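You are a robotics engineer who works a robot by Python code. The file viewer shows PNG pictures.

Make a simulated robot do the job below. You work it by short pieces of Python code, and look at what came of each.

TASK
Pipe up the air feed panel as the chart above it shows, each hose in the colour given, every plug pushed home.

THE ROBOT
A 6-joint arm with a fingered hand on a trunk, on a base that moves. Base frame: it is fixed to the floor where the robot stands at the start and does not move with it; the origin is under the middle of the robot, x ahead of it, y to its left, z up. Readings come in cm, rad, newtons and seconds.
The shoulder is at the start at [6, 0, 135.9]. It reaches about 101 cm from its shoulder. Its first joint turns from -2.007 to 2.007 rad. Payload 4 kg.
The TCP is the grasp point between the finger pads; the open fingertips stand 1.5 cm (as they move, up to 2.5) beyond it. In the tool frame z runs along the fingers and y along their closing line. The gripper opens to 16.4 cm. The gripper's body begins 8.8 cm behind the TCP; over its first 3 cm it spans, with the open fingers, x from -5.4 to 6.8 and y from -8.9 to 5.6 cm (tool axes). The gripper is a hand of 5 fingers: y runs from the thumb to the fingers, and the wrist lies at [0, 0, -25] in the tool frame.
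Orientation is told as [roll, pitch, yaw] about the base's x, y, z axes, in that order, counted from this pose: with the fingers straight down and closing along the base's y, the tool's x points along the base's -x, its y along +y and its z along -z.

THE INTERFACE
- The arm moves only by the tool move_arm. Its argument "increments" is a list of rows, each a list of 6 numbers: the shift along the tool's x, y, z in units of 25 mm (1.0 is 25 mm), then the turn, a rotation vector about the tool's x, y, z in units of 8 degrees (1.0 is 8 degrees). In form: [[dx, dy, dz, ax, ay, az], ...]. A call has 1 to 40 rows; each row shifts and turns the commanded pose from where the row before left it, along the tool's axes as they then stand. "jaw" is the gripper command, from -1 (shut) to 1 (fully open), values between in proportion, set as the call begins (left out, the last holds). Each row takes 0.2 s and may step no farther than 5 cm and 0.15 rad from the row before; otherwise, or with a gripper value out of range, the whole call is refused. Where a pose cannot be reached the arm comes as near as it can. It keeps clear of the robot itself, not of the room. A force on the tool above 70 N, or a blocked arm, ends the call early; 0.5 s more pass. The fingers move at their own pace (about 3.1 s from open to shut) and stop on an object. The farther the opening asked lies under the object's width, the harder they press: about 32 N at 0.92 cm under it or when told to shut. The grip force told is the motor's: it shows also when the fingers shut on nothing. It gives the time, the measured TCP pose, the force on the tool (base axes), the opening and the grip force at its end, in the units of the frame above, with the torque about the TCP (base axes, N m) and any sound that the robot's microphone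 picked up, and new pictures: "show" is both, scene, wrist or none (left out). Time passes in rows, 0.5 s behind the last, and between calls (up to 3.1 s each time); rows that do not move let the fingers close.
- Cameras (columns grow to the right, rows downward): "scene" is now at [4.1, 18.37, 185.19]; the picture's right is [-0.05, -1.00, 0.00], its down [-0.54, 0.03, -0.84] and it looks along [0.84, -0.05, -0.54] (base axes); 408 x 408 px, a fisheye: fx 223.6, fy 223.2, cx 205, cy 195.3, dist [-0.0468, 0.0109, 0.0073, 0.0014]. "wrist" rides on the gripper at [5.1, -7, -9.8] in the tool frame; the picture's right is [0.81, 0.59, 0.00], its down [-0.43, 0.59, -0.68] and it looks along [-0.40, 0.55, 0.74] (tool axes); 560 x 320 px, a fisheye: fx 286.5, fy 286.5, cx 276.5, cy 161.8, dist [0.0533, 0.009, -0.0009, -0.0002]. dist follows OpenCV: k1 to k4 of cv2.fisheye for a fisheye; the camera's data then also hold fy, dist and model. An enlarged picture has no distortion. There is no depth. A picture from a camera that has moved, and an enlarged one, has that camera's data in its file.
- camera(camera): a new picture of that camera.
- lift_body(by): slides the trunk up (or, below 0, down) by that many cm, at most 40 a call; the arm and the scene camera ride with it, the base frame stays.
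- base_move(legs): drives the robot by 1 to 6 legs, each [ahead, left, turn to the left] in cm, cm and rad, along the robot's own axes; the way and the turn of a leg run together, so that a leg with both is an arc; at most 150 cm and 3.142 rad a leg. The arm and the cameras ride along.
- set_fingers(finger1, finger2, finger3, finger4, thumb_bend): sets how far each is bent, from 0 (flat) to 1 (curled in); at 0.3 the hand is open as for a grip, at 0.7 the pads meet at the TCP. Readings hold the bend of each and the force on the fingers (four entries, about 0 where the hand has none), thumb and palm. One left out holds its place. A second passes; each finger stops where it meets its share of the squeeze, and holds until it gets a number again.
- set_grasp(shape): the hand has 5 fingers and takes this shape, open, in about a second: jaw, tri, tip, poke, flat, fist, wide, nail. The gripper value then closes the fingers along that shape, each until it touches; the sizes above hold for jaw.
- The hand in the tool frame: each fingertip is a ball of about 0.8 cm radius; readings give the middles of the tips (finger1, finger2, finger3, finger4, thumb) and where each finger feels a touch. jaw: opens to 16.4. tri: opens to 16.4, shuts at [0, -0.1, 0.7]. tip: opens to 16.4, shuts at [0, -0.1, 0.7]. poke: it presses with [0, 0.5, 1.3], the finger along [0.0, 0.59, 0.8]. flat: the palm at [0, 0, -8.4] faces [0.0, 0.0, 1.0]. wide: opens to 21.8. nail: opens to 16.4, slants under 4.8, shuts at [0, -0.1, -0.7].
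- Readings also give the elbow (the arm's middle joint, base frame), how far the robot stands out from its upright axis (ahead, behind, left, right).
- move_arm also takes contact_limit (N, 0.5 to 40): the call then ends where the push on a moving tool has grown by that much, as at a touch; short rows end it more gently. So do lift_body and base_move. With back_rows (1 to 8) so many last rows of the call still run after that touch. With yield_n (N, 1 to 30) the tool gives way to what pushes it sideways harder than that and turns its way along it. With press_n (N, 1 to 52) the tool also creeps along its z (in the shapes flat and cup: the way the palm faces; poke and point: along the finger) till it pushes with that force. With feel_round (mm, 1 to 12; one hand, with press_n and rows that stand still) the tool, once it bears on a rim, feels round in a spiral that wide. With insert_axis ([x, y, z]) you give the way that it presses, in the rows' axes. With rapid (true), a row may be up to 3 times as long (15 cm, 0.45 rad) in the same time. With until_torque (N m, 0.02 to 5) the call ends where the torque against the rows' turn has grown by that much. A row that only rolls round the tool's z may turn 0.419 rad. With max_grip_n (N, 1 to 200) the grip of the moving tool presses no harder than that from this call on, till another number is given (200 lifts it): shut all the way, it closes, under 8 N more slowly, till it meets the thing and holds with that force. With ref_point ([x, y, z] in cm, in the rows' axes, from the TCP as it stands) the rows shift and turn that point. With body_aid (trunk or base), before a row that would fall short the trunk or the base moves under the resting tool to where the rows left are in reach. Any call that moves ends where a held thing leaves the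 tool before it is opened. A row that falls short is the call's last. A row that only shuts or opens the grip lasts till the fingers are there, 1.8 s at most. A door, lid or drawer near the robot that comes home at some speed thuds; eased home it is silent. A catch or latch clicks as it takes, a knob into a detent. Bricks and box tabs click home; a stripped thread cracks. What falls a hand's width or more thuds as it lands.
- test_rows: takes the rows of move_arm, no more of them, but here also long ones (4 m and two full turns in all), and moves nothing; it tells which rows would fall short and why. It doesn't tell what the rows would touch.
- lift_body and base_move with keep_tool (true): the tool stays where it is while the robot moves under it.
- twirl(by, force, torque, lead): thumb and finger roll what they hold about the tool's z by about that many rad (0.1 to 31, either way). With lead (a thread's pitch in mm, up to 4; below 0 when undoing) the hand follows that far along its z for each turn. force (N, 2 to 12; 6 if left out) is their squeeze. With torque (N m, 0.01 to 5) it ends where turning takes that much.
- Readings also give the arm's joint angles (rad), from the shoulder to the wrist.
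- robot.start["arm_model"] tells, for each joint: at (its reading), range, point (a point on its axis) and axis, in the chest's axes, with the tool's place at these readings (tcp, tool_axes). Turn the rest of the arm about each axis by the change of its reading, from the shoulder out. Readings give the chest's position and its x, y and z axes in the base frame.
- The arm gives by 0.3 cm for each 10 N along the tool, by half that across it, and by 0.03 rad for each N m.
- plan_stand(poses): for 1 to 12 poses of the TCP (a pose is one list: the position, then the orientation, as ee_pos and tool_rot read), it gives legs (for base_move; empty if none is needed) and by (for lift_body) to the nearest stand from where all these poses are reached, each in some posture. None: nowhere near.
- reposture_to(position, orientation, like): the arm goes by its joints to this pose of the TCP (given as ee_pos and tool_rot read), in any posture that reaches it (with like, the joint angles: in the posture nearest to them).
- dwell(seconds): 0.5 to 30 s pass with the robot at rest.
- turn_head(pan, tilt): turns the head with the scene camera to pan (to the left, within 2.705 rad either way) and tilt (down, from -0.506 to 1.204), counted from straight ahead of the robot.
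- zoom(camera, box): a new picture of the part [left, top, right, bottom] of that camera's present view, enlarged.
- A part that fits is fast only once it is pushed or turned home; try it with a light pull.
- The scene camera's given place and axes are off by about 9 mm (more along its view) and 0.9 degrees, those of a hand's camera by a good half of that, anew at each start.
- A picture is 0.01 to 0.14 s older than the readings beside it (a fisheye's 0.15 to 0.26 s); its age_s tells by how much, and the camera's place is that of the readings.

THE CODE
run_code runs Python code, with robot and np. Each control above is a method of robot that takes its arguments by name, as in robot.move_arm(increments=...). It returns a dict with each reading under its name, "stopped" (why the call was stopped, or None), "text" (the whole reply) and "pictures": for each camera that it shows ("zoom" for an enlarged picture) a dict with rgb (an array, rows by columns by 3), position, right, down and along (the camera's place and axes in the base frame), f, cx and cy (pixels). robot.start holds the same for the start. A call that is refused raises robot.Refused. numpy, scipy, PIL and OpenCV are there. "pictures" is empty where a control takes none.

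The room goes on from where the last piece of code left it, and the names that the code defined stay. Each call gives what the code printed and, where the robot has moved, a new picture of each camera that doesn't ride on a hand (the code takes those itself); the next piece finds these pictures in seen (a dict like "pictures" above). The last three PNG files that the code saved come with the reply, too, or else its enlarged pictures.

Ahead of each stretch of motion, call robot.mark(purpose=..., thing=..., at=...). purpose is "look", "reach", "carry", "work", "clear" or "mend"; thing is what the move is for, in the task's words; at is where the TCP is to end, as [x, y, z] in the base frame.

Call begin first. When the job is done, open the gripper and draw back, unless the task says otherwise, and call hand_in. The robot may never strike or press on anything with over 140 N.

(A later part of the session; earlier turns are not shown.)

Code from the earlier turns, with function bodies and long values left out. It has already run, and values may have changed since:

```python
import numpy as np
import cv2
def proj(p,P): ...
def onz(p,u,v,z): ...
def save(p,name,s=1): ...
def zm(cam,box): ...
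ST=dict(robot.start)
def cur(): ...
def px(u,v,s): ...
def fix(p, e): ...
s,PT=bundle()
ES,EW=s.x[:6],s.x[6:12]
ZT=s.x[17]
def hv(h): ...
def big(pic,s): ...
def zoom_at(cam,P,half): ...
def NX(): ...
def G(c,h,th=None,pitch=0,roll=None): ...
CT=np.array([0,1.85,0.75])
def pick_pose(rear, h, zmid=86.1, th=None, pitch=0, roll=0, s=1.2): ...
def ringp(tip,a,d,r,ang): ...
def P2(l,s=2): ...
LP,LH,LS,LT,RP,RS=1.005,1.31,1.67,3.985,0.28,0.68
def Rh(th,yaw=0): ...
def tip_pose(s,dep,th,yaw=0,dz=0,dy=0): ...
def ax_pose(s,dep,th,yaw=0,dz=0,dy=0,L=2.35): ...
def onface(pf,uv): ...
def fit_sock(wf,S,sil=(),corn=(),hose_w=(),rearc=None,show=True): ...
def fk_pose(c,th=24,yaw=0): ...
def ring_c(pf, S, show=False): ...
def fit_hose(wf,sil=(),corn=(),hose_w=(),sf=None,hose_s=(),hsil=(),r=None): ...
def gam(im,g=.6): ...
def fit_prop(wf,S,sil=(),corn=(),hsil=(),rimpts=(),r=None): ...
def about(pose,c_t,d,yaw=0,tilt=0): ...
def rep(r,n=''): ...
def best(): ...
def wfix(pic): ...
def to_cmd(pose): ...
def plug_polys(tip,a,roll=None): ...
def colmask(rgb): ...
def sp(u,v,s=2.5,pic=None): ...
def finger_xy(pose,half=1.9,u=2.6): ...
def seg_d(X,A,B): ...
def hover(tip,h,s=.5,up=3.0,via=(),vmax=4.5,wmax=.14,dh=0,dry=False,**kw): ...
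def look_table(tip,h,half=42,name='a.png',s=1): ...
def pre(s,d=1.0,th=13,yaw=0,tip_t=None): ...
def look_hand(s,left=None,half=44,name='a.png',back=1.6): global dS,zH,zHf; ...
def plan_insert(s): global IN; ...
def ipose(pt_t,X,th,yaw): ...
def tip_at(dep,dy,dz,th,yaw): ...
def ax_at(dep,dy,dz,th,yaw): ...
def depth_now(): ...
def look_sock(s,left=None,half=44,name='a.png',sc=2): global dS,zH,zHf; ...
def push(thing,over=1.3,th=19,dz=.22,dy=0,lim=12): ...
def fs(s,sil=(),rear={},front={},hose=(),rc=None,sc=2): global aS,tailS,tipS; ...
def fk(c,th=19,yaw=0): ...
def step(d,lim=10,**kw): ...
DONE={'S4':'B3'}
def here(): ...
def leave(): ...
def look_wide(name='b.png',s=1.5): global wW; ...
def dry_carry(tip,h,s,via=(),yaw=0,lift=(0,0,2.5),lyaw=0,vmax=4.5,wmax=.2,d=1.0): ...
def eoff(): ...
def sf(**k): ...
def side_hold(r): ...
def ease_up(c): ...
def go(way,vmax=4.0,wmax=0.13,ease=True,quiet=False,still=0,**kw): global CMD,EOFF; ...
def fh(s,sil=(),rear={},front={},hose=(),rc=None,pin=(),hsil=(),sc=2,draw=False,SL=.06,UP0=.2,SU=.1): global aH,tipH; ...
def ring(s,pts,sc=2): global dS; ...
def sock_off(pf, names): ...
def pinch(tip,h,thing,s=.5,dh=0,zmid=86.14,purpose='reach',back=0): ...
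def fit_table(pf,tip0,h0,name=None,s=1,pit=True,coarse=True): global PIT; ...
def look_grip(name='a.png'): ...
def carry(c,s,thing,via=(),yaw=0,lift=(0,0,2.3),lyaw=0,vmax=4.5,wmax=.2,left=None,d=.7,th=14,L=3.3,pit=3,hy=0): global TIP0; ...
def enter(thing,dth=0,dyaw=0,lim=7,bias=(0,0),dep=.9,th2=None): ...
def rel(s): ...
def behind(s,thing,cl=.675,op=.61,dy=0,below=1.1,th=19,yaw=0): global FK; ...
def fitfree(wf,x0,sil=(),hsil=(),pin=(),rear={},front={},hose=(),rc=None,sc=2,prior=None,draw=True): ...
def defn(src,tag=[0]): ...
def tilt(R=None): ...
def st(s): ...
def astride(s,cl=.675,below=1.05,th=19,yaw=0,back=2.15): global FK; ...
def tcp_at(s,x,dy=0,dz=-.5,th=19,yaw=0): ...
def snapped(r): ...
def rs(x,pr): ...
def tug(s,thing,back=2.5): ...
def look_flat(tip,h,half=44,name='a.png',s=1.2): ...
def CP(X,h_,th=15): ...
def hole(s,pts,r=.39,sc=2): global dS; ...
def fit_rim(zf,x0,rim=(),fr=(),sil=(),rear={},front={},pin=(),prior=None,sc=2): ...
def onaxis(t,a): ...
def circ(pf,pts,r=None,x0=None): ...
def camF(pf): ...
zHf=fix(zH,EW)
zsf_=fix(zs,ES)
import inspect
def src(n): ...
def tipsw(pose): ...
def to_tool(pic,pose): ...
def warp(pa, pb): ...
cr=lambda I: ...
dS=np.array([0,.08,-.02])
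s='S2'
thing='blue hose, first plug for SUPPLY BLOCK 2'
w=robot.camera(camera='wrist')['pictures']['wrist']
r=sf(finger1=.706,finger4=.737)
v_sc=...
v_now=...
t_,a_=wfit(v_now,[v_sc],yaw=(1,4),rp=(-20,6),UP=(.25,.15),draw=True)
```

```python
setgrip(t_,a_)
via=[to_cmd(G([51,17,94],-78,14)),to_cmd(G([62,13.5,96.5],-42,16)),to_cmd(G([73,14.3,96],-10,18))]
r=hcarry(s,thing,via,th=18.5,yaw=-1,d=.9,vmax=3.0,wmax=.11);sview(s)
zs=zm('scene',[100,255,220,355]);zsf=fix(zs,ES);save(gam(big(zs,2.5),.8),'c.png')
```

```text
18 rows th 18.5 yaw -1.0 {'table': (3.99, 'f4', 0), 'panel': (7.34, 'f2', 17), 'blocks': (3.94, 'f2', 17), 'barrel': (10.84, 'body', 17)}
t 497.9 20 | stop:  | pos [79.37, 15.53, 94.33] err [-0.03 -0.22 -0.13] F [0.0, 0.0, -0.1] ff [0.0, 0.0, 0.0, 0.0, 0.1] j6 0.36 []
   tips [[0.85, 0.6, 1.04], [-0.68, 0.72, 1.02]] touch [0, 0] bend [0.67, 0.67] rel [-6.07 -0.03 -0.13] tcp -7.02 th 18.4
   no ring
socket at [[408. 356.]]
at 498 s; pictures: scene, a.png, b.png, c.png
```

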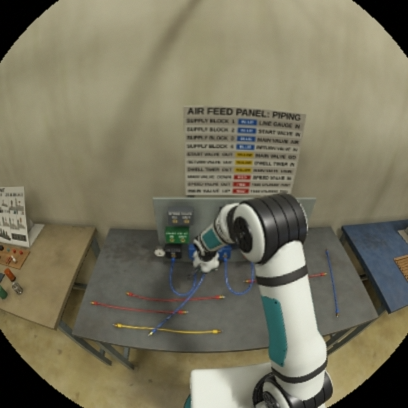

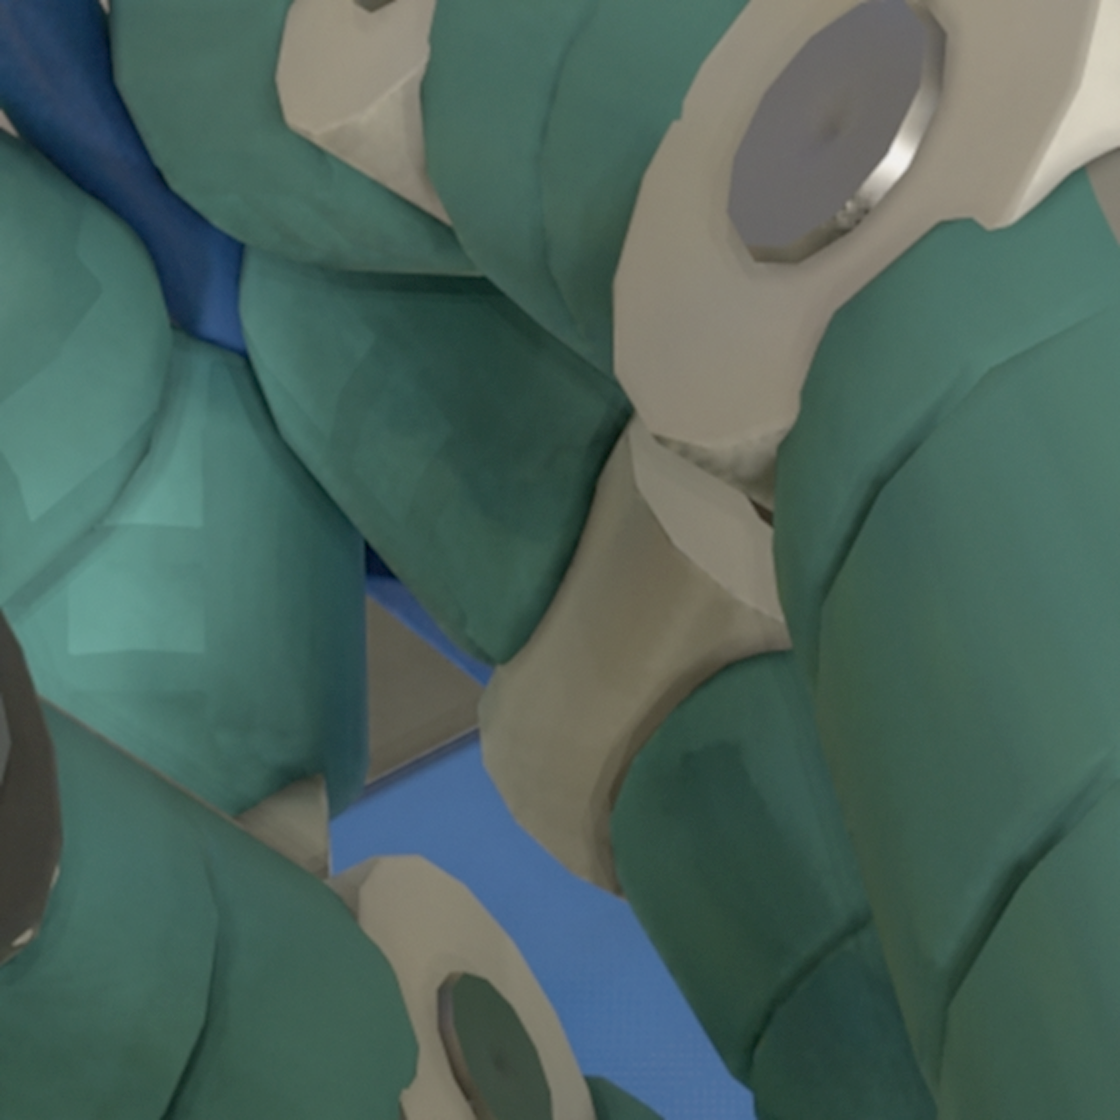

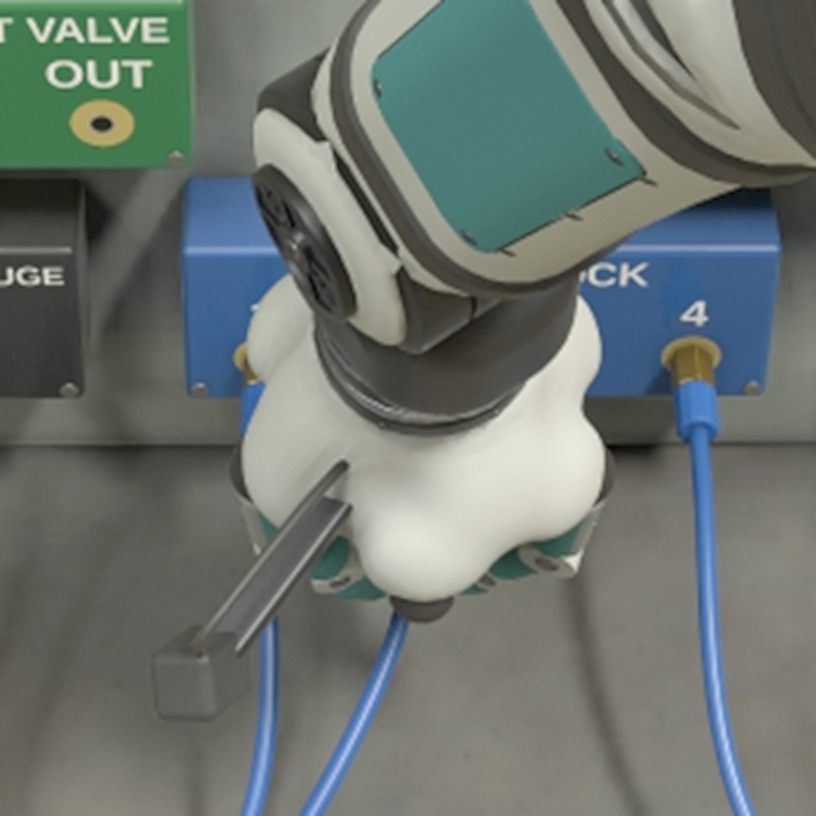

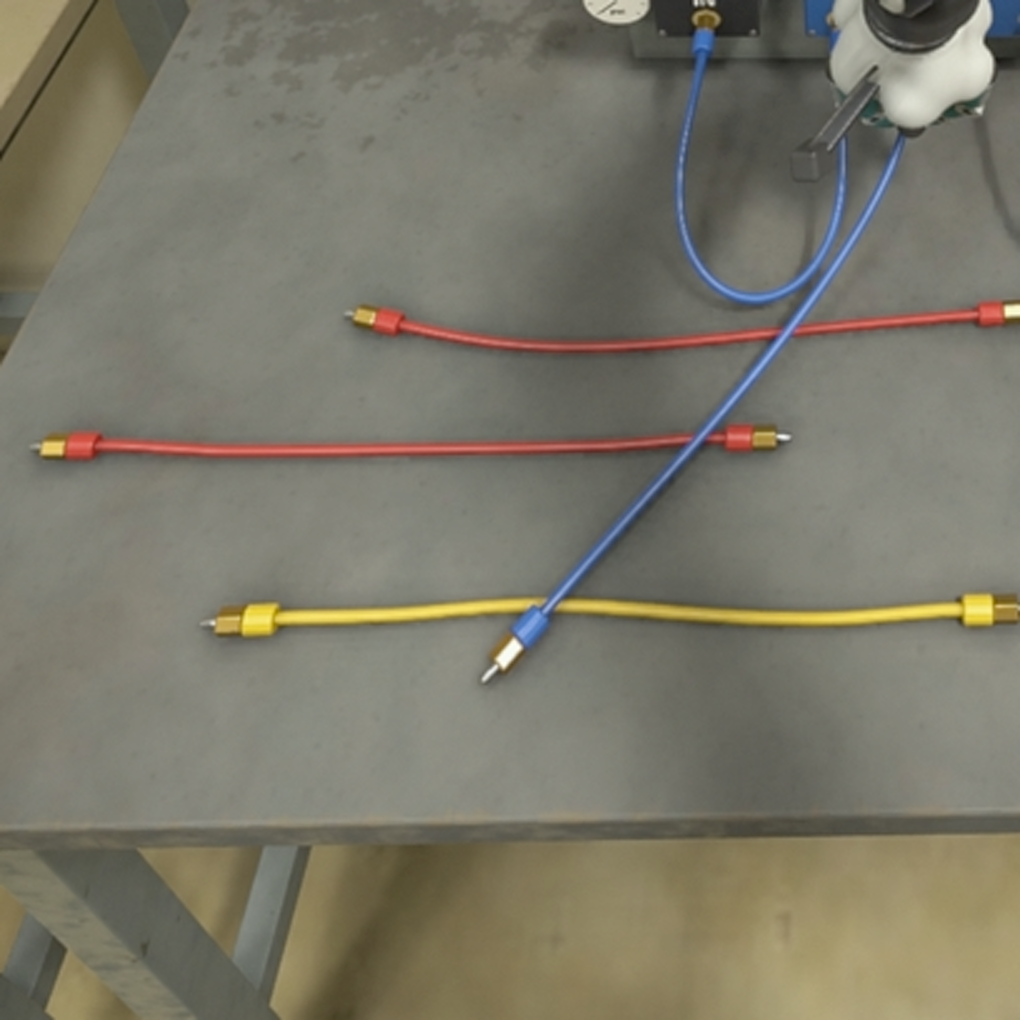

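```python
socks(s,['S3','S4','S1'])
print([np.round(onface(zHf,P2([q],2)[0])-PT[s],2) for q in [(372,783),(420,758),(476,729)]])
z3=zoom_at('wrist',PT[s]+[0,-2,0],100);z3f=fix(z3,EW);im=gam(big(z3,1.6),.7)
for n in('S1','S2','S3','S4'): 
    cv2.polylines(im,[np.round((proj(z3f,ringp(PT[n]+dS,NX(),0,.94,np.linspace(0,2*np.pi,40)))+.5)*1.6).astype(np.int32)],True,(0,255,0),1)
save(im,'b.png');crop(zHf,(340,540,540,720),g=.55)
```

```text
no ring
   ring off [0.12  0.056] pts 63 / 74
   ring off [0.042 0.059] pts 34 / 35
   dS [0.08 0.05 0.02]
[array([-0.08, -3.24, -1.86]), array([-0.07, -2.87, -1.86]), array([-0.06, -2.44, -1.86])]
at 498 s; pictures: b.png, a.png
```

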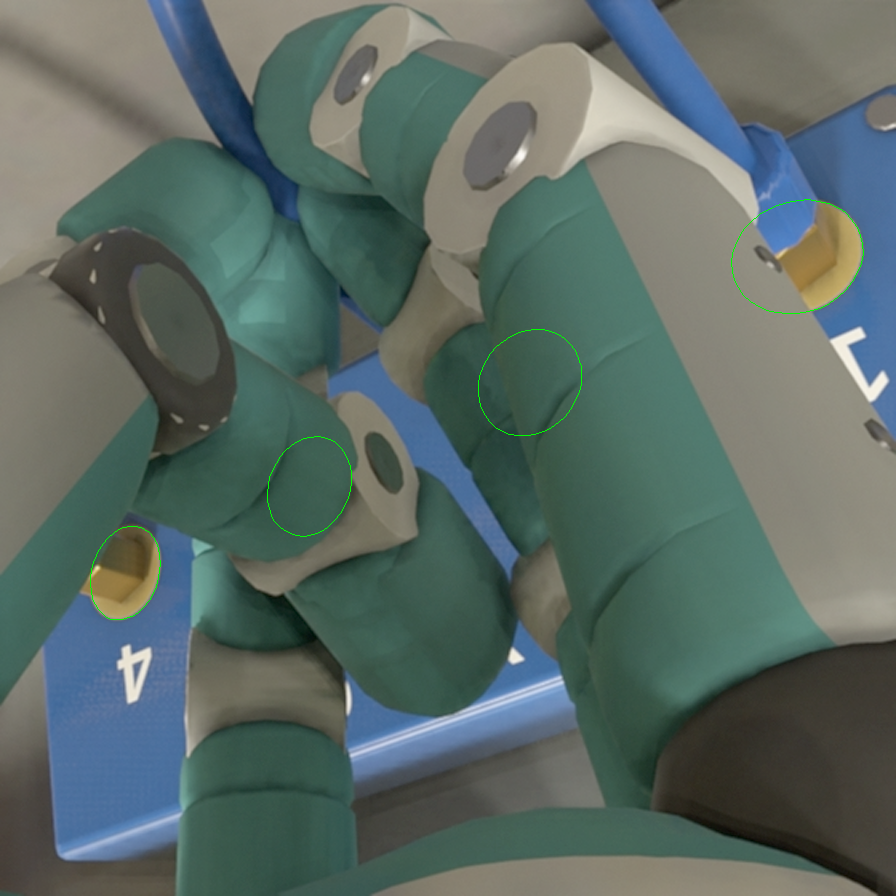

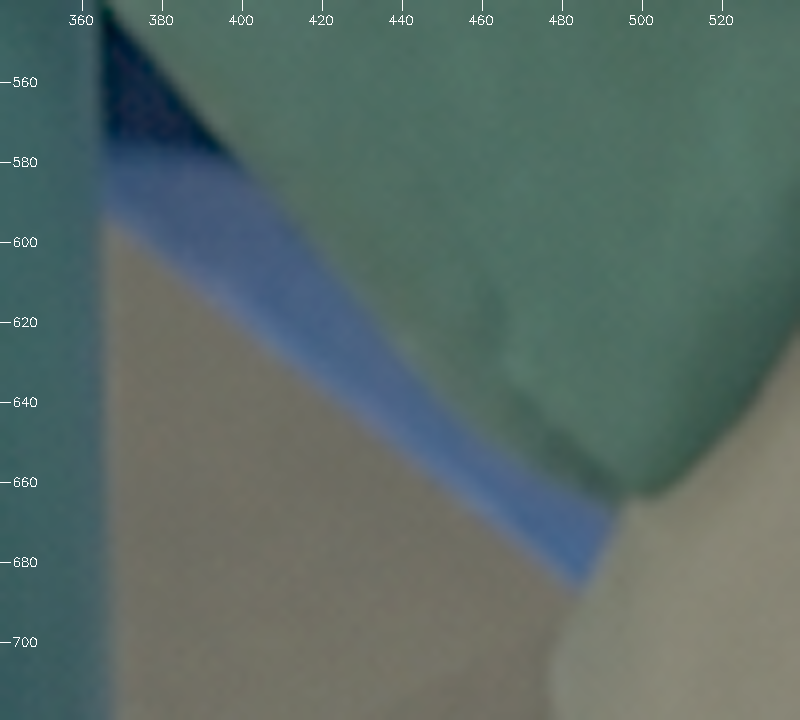

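```python
v_now=dict(sil=[(367,594),(400,619),(440,652),(484,687)],rim=[(370,577),(394,578)],hose=[(50,70),(115,160),(170,230),(210,300)])
for rp in((-17.4,1.2),(-17.4,4)):
    t2,a2=wfit(v_now,[dict(pic=zsf_,sg=.06,shift=1,hose=[(398,628),(378,690),(348,752),(315,810)])],yaw=(0,4),rp=rp,UP=(.17,.08),s=s,draw=True)
t_,a_=wfit(v_now,[],yaw=(0,4),rp=(-17.4,1.2),UP=(.17,.08),s=s)
print(tipnow(s))
```

```text
tip [85.27 15.27 93.5 ] head -2.3 (in hand -1.1) pitch 1.1 L 4.96 lat -0.02 up 0.18 rms 0.51 sd [0.13 0.13 0.12 1.31 1.18] k [ 0.038 -0.06  -0.003 -0.     0.039  0.003  0.   ] shift [-0.02 -0.    0.    0.  ]
   tip in tool [0.01 5.34 2.65] rel pitch -17.3 [-1.2  -0.31 -0.25]
tip [85.27 15.29 93.52] head -2.1 (in hand -1.0) pitch 1.4 L 4.95 lat -0.02 up 0.18 rms 0.51 sd [0.14 0.19 0.29 2.04 3.28] k [ 0.038 -0.061 -0.003 -0.     0.039  0.003  0.   ] shift [-0.01 -0.    0.    0.  ]
   tip in tool [0.02 5.35 2.63] rel pitch -17.0 [-1.2  -0.3  -0.23]
tip [85.27 15.27 93.49] head -2.2 (in hand -1.1) pitch 1.0 L 4.95 lat -0.02 up 0.18 rms 0.53 sd [0.13 0.13 0.12 1.36 1.18] k [ 0.036 -0.073 -0.003 -0.     0.027  0.001  0.   ] shift [0. 0. 0. 0.]
   tip in tool [0.01 5.34 2.66] rel pitch -17.4 [-1.2  -0.31 -0.26]
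[-1.109 -0.261 -0.212]
at 498 s; pictures: b.png, c.png
```

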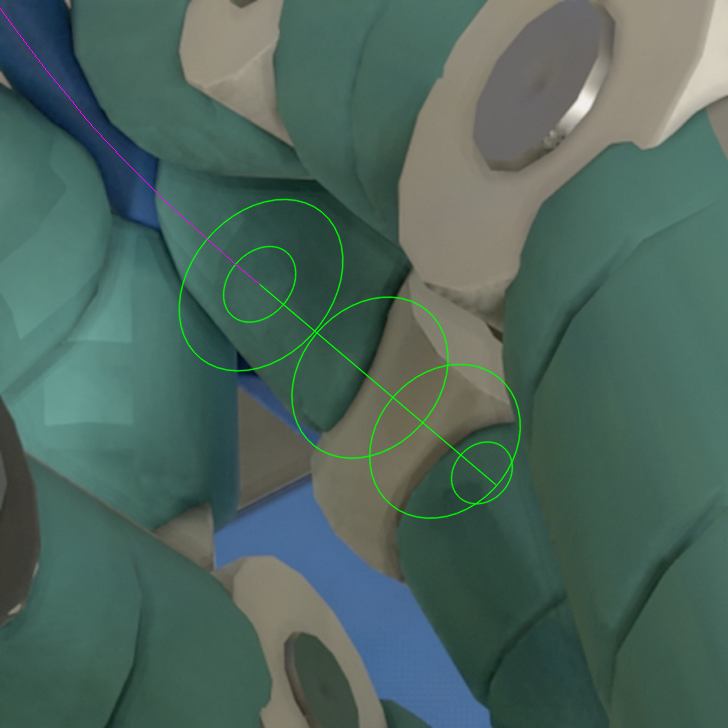

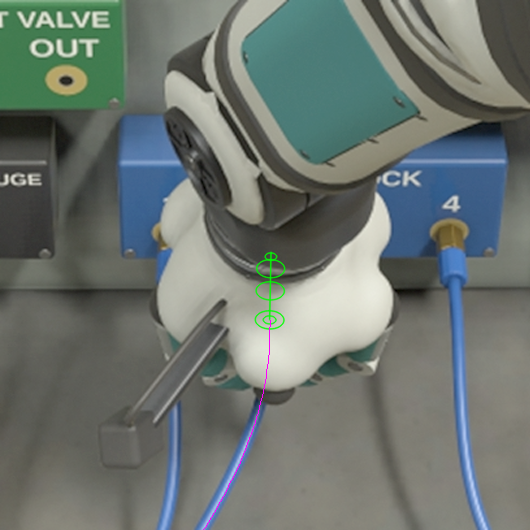

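```python
defn(inspect.getsource(wfit).replace("draw=False):","draw=False,LAT=(-.03,.08)):").replace("LAT=(-.03,.08),prior","LAT=LAT,prior"))
t_,a_=wfit(v_now,[],yaw=(0,4),rp=(-17.4,1.2),UP=(.17,.08),s=s,LAT=(.1,.05))
setgrip(t_,a_);e=aim(s,thing,['S4','S1'],d=.42);dS_=dS.copy();hlook(s);dS=dS_;crop(zHf,(340,540,540,720),g=.55)
```

```text
tip [85.36 15.23 93.43] head -2.1 (in hand -1.0) pitch 1.1 L 5.05 lat 0.03 up 0.25 rms 0.61 sd [0.17 0.12 0.15 1.14 1.19] k [ 0.039 -0.082 -0.003 -0.     0.033  0.001  0.   ] shift [0. 0. 0. 0.]
   tip in tool [-0.03  5.41  2.75] rel pitch -17.3 [-1.11 -0.35 -0.33]
t 498.8 4 | stop:  | pos [80.01, 16.06, 94.7] err [-0.08 -0.06 -0.09] F [-1.0, -0.4, 0.5] ff [0.0, 0.1, 0.0, 0.1, 0.0] j6 0.38 []
   ring off [ 0.108 -0.016] pts 20 / 20
   ring off [ 0.027 -0.005] pts 26 / 26
   dS [ 0.06  0.03 -0.04]
   tip [-0.45  0.18  0.1 ]
   no ring
at 499 s; pictures: scene, a.png
```

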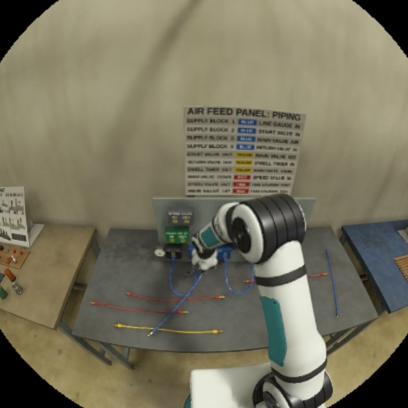

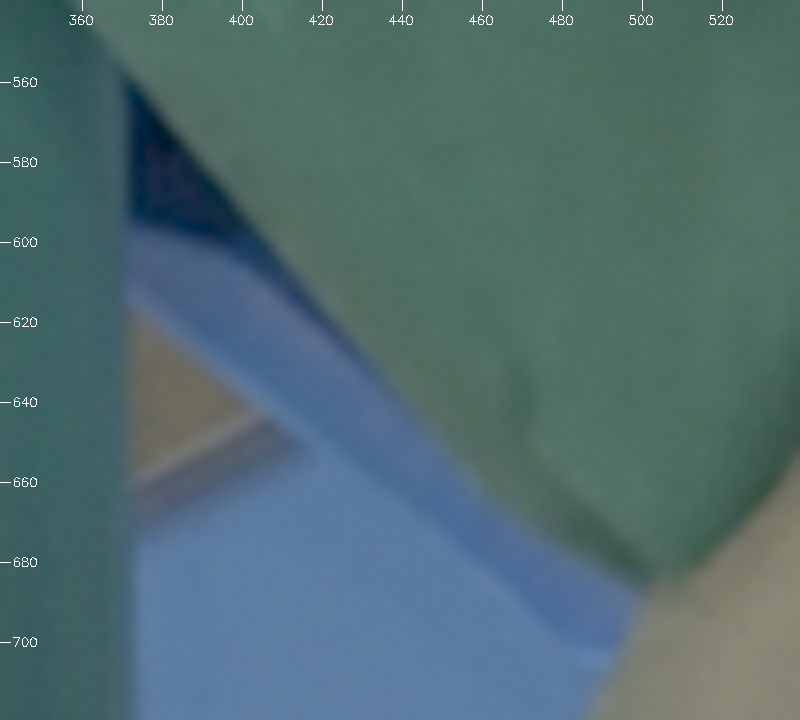

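```python
d=feed(s,thing,gain=.9,dep=.78);crop(zHf,(320,500,560,740),k=6,g=.55,name='b.png')
```

```text
t 501.0 8 | stop: stopped in row 8: the force on the tool changed by as much as was aske | pos [81.0, 15.98, 94.53] err [0. 0. 0.] F [-3.0, -0.7, 0.1] ff [0.0, 0.0, 0.0, 0.0, 0.1] j6 0.4 []
   tips [[0.77, 0.48, 0.95], [-0.81, 0.65, 1.01]] touch [0, 0] bend [0.68, 0.67] rel [-4.61  0.35  0.08] tcp -5.41 th 18.0
   no ring
   tip by fingers [ 0.43  0.01 -0.09]
at 501 s; pictures: scene, a.png, b.png
```

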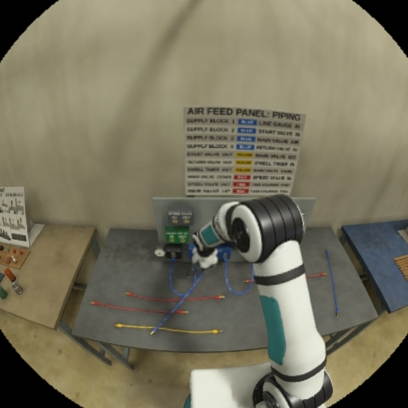

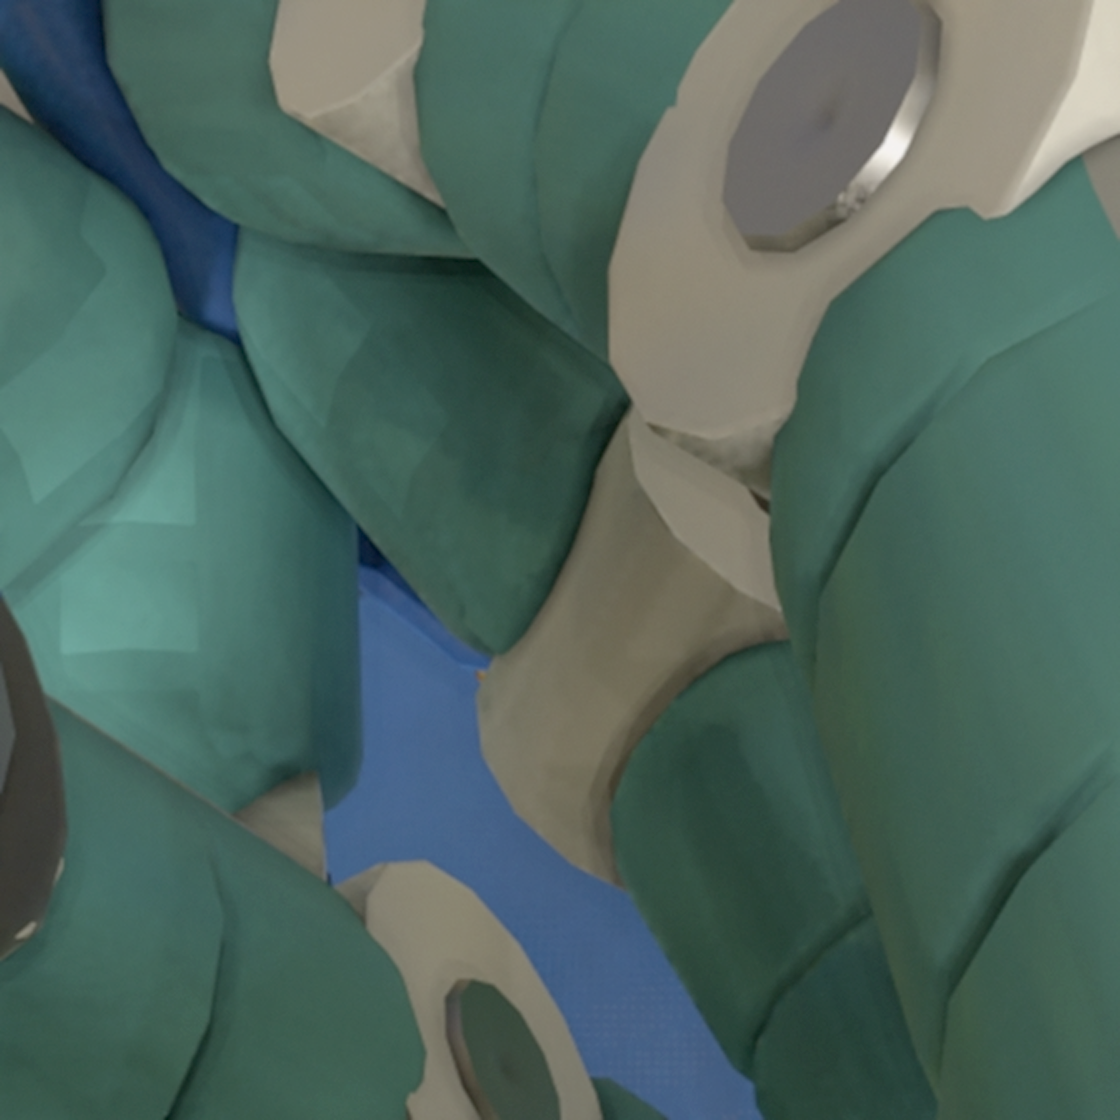

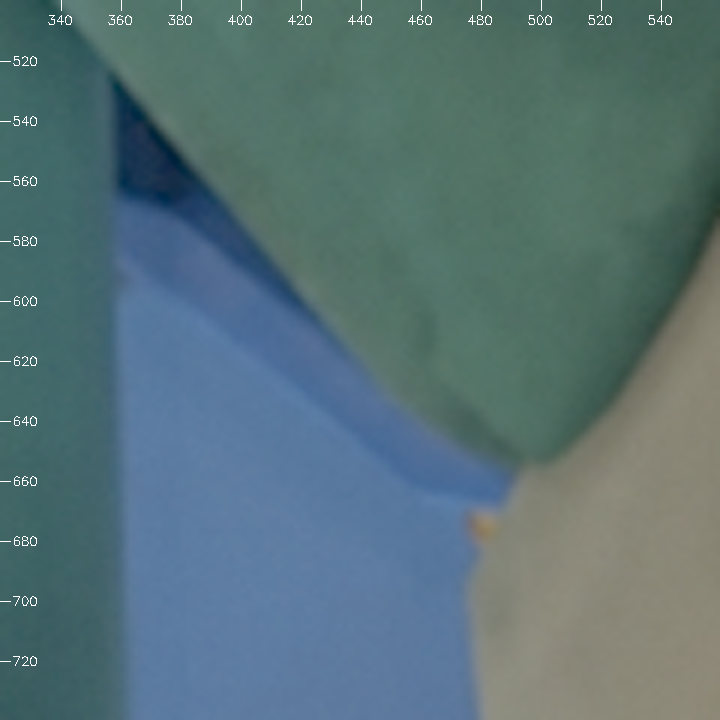

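```python
socks(s,['S4','S1']);print(rel(s))
v_now=dict(sil=[(362,589),(400,617),(430,642),(455,661)],rim=[(362,565),(378,569)],fr=[(465,664),(485,668)],hsil=[(474,674)],hose=[(45,55),(110,150),(165,220),(205,290)])
for dep in(None,0,.45):
    t2,a2=wfit(v_now,[],yaw=(-1,3),rp=(-17.4,2.5),UP=(.2,.08),s=s,LAT=(.05,.06),dep=dep)
print(ST['text'][:400])
```

```text
no ring
   ring off [ 0.093 -0.09 ] pts 28 / 29
   dS [-0.03  0.08 -0.06]
[-4.53  0.31  0.1 ]
tip [86.79 15.55 93.48] head -2.7 (in hand -1.6) pitch -0.7 L 4.97 lat 0.01 up 0.25 rms 0.53 sd [0.14 0.15 0.2  1.64 2.2 ] k [ 0.036 -0.107 -0.002 -0.     0.019  0.001  0.   ] shift [0. 0. 0. 0.]
   tip in tool [-0.17  5.2   2.8 ] rel pitch -18.8 [ 0.42 -0.06 -0.19]
tip [86.63 15.61 93.61] head -2.5 (in hand -1.4) pitch -0.2 L 4.81 lat -0.02 up 0.16 rms 0.77 sd [0.13 0.14 0.2  1.53 2.2 ] k [ 0.044 -0.091 -0.003 -0.     0.037  0.001  0.   ] shift [0. 0. 0. 0.]
   tip in tool [-0.12  5.08  2.63] rel pitch -18.3 [ 0.26 -0.   -0.07]
tip [86.81 15.55 93.48] head -2.7 (in hand -1.6) pitch -0.6 L 4.98 lat 0.02 up 0.25 rms 0.53 sd [0.08 0.09 0.1  1.01 1.18] k [ 0.036 -0.106 -0.002 -0.     0.017  0.001  0.   ] shift [0. 0. 0. 0.]
   tip in tool [-0.17  5.21  2.8 ] rel pitch -18.7 [ 0.44 -0.06 -0.19]
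clock: 501.0
ee_pos: [81.0, 15.98, 94.53]
tool_rot: [0.315, 0.001, -1.615]
wrist_force: [-3.0, -0.7, 0.1]
torque: [-0.05, 0.0, -0.04]
grip_width: 4.64
gripper_force: 0.1
shape: fingers
bend: [0.66, 0.68, 0.67, 0.7, 1.0]
finger forces: [0.0, 0.0, 0.0, 0.0, 0.1, 0.1]
fingertips: [[1.13, -0.69, 0.89], [0.77, 0.48, 0.95], [-0.81, 0.65, 1.01], [-0.6, -0.63, 0.48], [0.05, 2.9, -4.05]]
joint angles: [-0.
at 501 s; pictures: 1616_zoom.png, 1618_zoom.png
```

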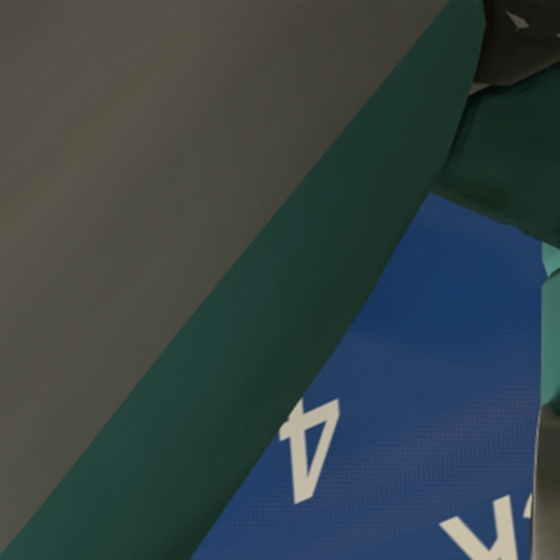

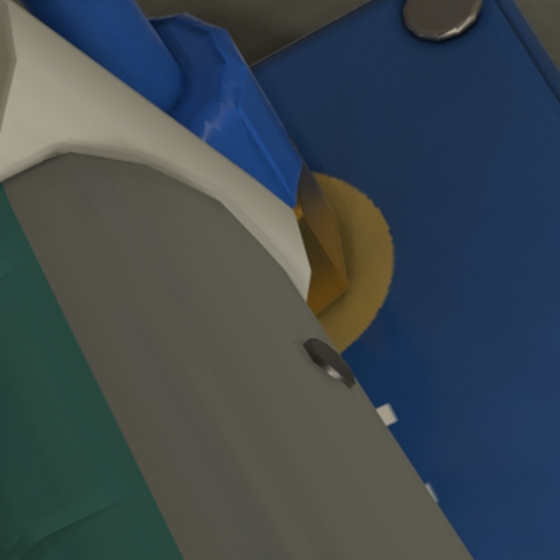

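```python
ok=hhome(s,thing,z=.3,fw=1.8);hlook(s)
```

```text
{'table': (7.97, 'f4', 0), 'panel': (4.56, 'f2', 0), 'blocks': (1.16, 'f2', 0), 'barrel': (9.04, 'body', 0)}
t 502.6 6 | stop:  | pos [82.23, 15.69, 94.75] err [-0.57 -0.05  0.02] F [-11.2, 0.6, -0.7] ff [0.0, 0.0, 0.0, 0.0, 0.0] j6 0.436 ['heard: snap']
   tips [[0.86, 0.24, 0.78], [-0.95, 0.23, 0.81]] touch [0, 0] bend [0.7, 0.7] rel [-3.68  0.01  0.39] tcp -4.17 th 17.6
   snapped True
   no ring
at 503 s; pictures: scene, a.png
```

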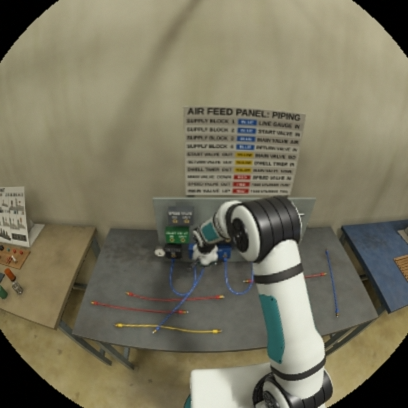

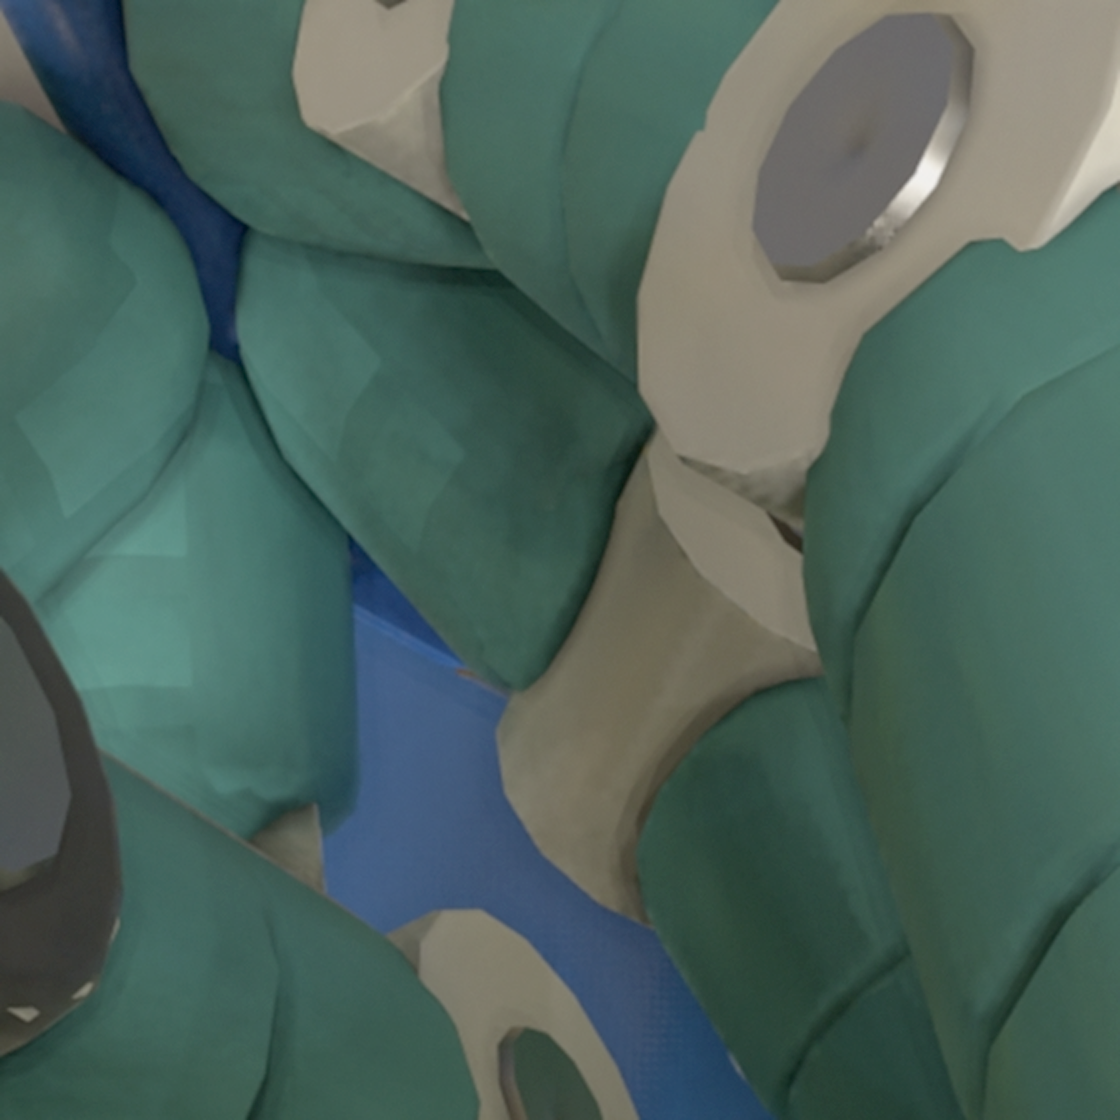

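```python
Fx=hout(s,thing,to=-5.65,side=.6);print(Fx)
zs=zm('scene',[125,295,195,355]);zsf=fix(zs,ES);save(gam(big(zs,2.5),.8),'b.png')
```

```text
t 503.5 3 | stop:  | pos [80.96, 15.61, 94.83] err [ 0.21 -0.19  0.1 ] F [6.4, 0.3, -0.3] ff [0.0, 0.1, 0.0, 0.1, 0.0] j6 0.391 []
   tips [[0.79, 0.74, 1.02], [-0.77, 0.72, 1.13]] touch [0, 0] bend [0.66, 0.66] rel [-4.4   0.04  0.31] tcp -5.44 th 18.6
t 504.8 fingers | stop:  | pos [80.53, 15.74, 94.55] err [-0.22 -0.06 -0.18] F [0.2, 0.5, -0.5] ff [0.1, 0.0, 0.0, 0.0, 0.0] j6 0.394 []
   ring off [ 0.088 -0.079] pts 35 / 36
6.4
at 505 s; pictures: scene, a.png, b.png
```

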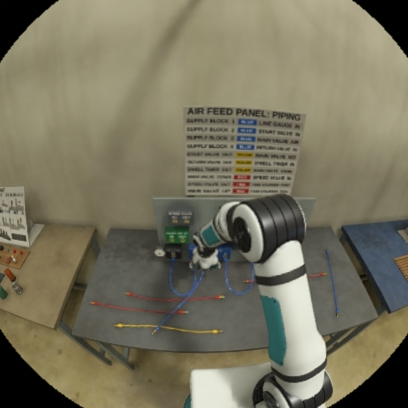

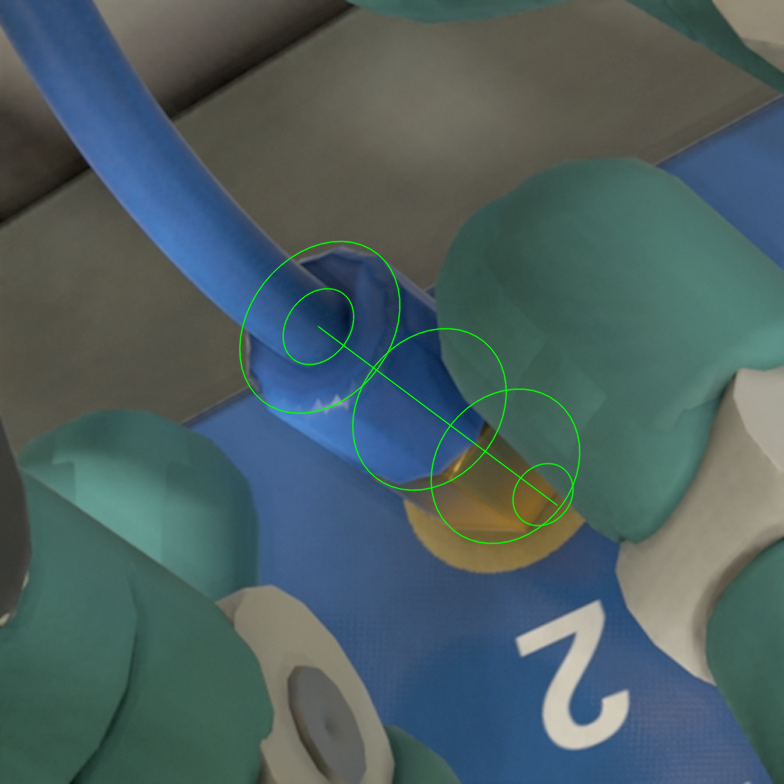

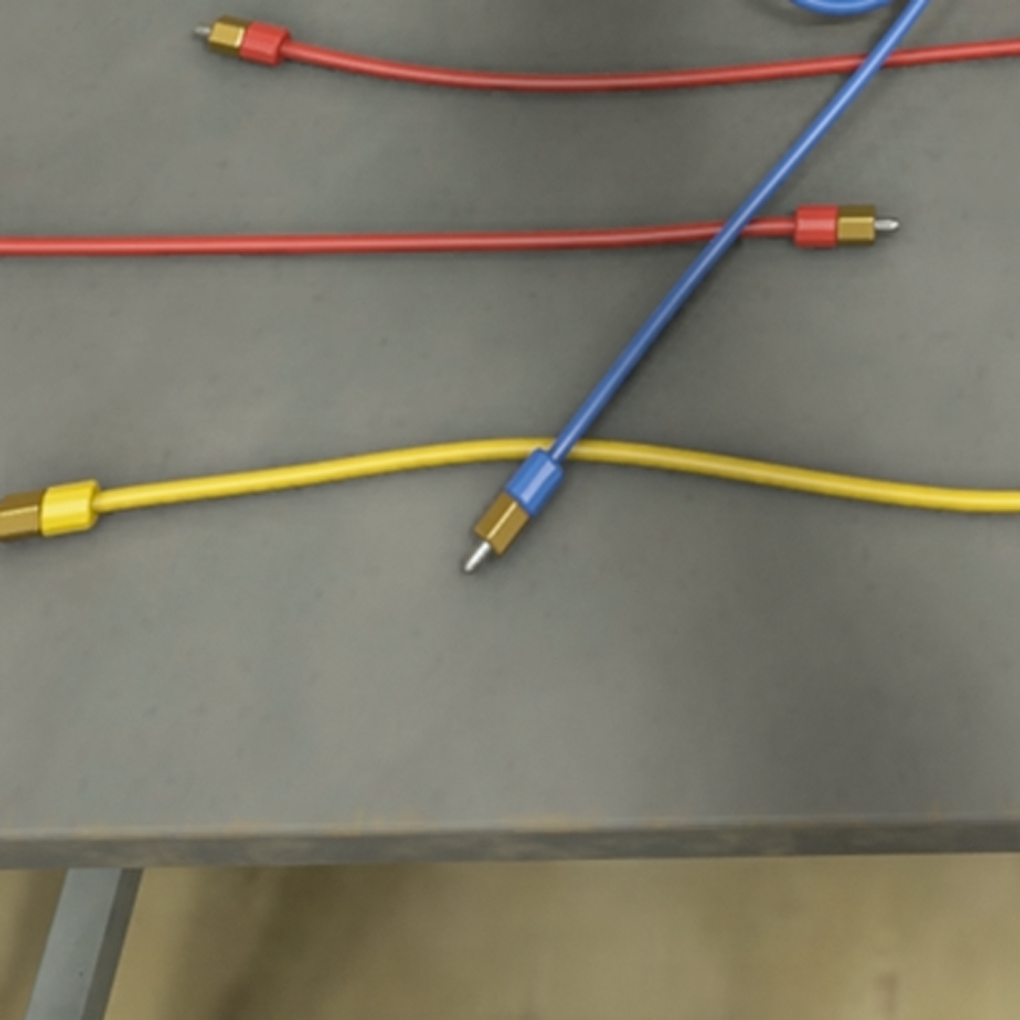

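```python
DONE['S2']='B1'
tip,h=loc((466,570),(550,457))
for uv in[(450,449),(530,447),(600,450),(680,461)]: print(np.round(onz(zsf,*px(*uv,2.5),85.37),2))
s='STin';thing='blue hose, second plug for START VALVE IN'
rear=tip-LT*hv(h);print(rear)
def pp(s_,z=86.14,dh=2): return about(pick_pose(tip-LT*hv(h),h,zmid=z,s=s_),CT,[0,0,0],dh)
Tt=np.array([[11.12,-3.57,-.99],[1.8,2.54,.76],[-1.8,2.49,.66],[-11.11,-3.57,-1.01]])
for s_ in(1.8,-.7,-2.3): P=pp(s_);print(s_,np.round(P[0]+Tt@P[1].T,2).tolist())
via=[G([68,22,100],45,15),G([57,33,94],115,12)]
hover(tip,h,s=1.8,up=2.2,via=via,wmax=.148,dh=2,dry=True)
```

```text
table plug [51.11 37.4  85.75] h 143.8 pitch 0.0 fill 0.90
[54.89 38.75 85.37]
[54.85 35.97 85.37]
[54.66 33.51 85.37]
[54.22 30.68 85.37]
[54.327 35.045 85.754]
1.8 [[51.31, 23.73, 86.72], [51.3, 35.0, 86.27], [53.38, 37.94, 86.36], [63.8, 42.12, 86.73]]
-0.7 [[53.33, 22.25, 86.72], [53.32, 33.52, 86.27], [55.4, 36.46, 86.36], [65.82, 40.64, 86.73]]
-2.3 [[54.62, 21.31, 86.72], [54.61, 32.58, 86.27], [56.69, 35.52, 86.36], [67.11, 39.7, 86.73]]
19 rows {'table': (2.56, 'f2', 18), 'panel': (6.06, 'f3', 0), 'blocks': (2.69, 'f3', 0), 'barrel': (10.33, 'body', 0)}
every row is in reach
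fingertips at the last pose, as now bent (base frame): [[53.8, 32.4, 87.8], [51.2, 35.0, 88.3], [53.5, 38.3, 88.3], [56.8, 36.9, 87.8], [53.1, 36.1, 93.1]]
at 505 s; pictures: scene, b.png
```

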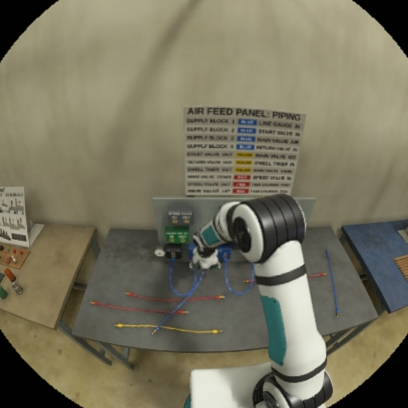

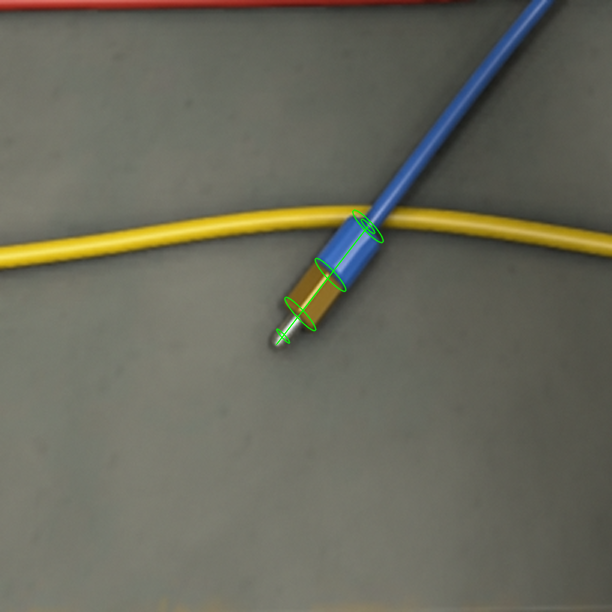

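```python
away('blue hose',yaw=4)
robot.mark(purpose='reach',thing=thing,at=[float(x) for x in pp(1.8)[0]])
r=hover(tip,h,s=1.8,up=2.2,via=via,wmax=.148,dh=2,still=2)
t1,h1=look_table(tip,h,s=1.5)
w=robot.camera(camera='wrist')['pictures']['wrist'];save(gam(big(w,1.6),.8),'b.png')
```

```text
t 505.9 3 | stop:  | pos [78.1, 15.47, 98.97] err [-0.15 -0.19  0.04] F [0.0, -0.3, 0.0] ff [0.0, 0.0, 0.1, 0.0, 0.1] j6 0.412 []
t 507.2 fingers | stop:  | pos [78.09, 15.51, 98.98] err [-0.16 -0.15  0.05] F [0.4, -0.2, 0.7] ff [0.0, 0.0, 0.0, 0.1, 0.1] j6 0.414 []
19 rows {'table': (2.41, 'f2', 18), 'panel': (8.13, 'f3', 0), 'blocks': (4.73, 'f3', 0), 'barrel': (10.57, 'body', 0)}
t 511.5 21 | stop:  | pos [54.62, 35.25, 88.41] err [-0.06  0.12 -0.17] F [0.5, 1.2, 0.3] ff [0.0, 0.1, 0.0, 0.1, 0.1] j6 0.595 []
   table plug [50.9  37.57 85.63] h 141.0 pitch -6.8 fill 0.93
at 512 s; pictures: scene, a.png, b.png
```

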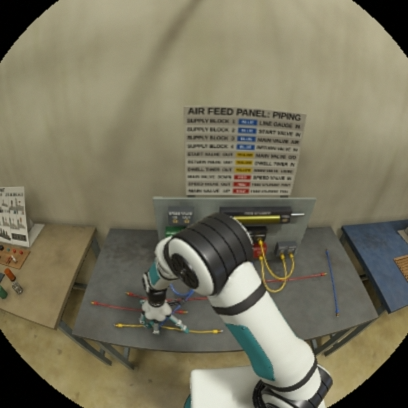

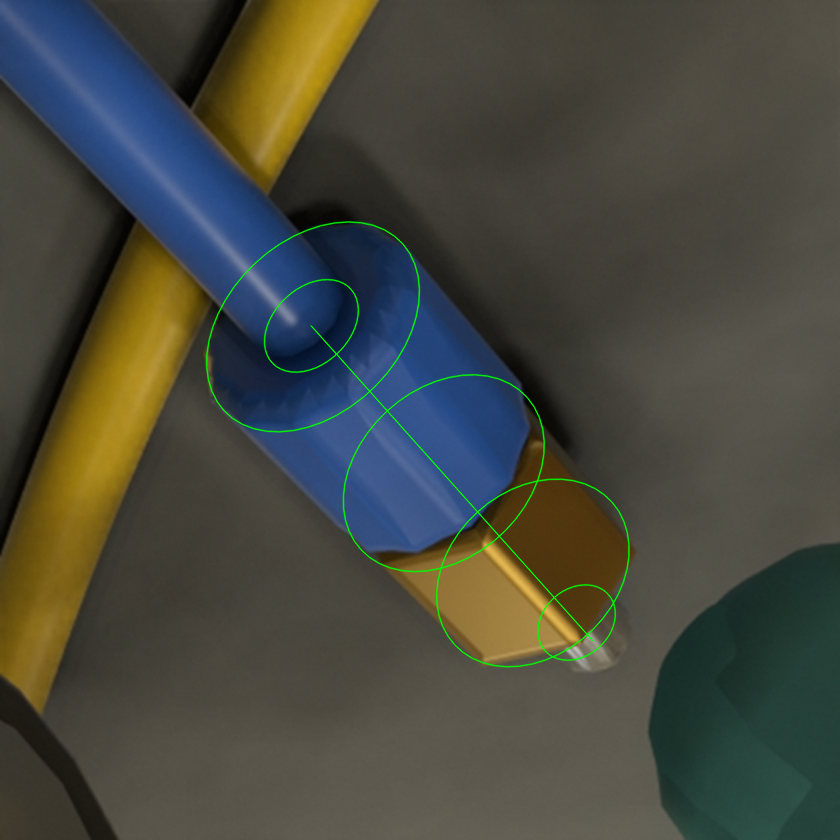

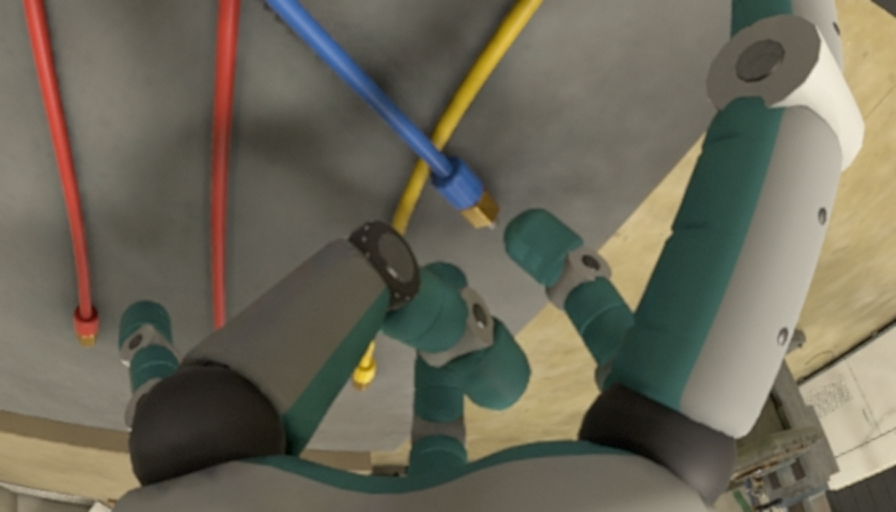

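```python
tip=np.array([51.05,37.45,ZT]);h=143.
robot.mark(purpose='reach',thing=thing+' (push the yellow hose from under it)',at=[float(x) for x in pp(-.7)[0]])
r=go([to_cmd(pp(1.75,86.2)),to_cmd(pp(.8,86.05)),to_cmd(pp(-2.4,86.05)),to_cmd(pp(-.75,86.15))],vmax=1.1,still=2)
t1,h1,e=offs(tip,h,-.7)
w=robot.camera(camera='wrist')['pictures']['wrist'];save(gam(big(w,1.6),.8),'b.png')
```

```text
t 513.8 11 | stop:  | pos [56.55, 33.64, 86.5] err [-0.04  0.1  -0.06] F [0.0, -0.4, 0.1] ff [0.0, 0.0, 0.0, 0.0, 0.0] j6 0.579 []
   table plug [51.1  37.58 85.75] h 142.3 pitch 0.0 fill 0.88
   along/lat [0.07 0.12] centre [54.94 34.77 86.15]
at 514 s; pictures: scene, c.png, b.png
```

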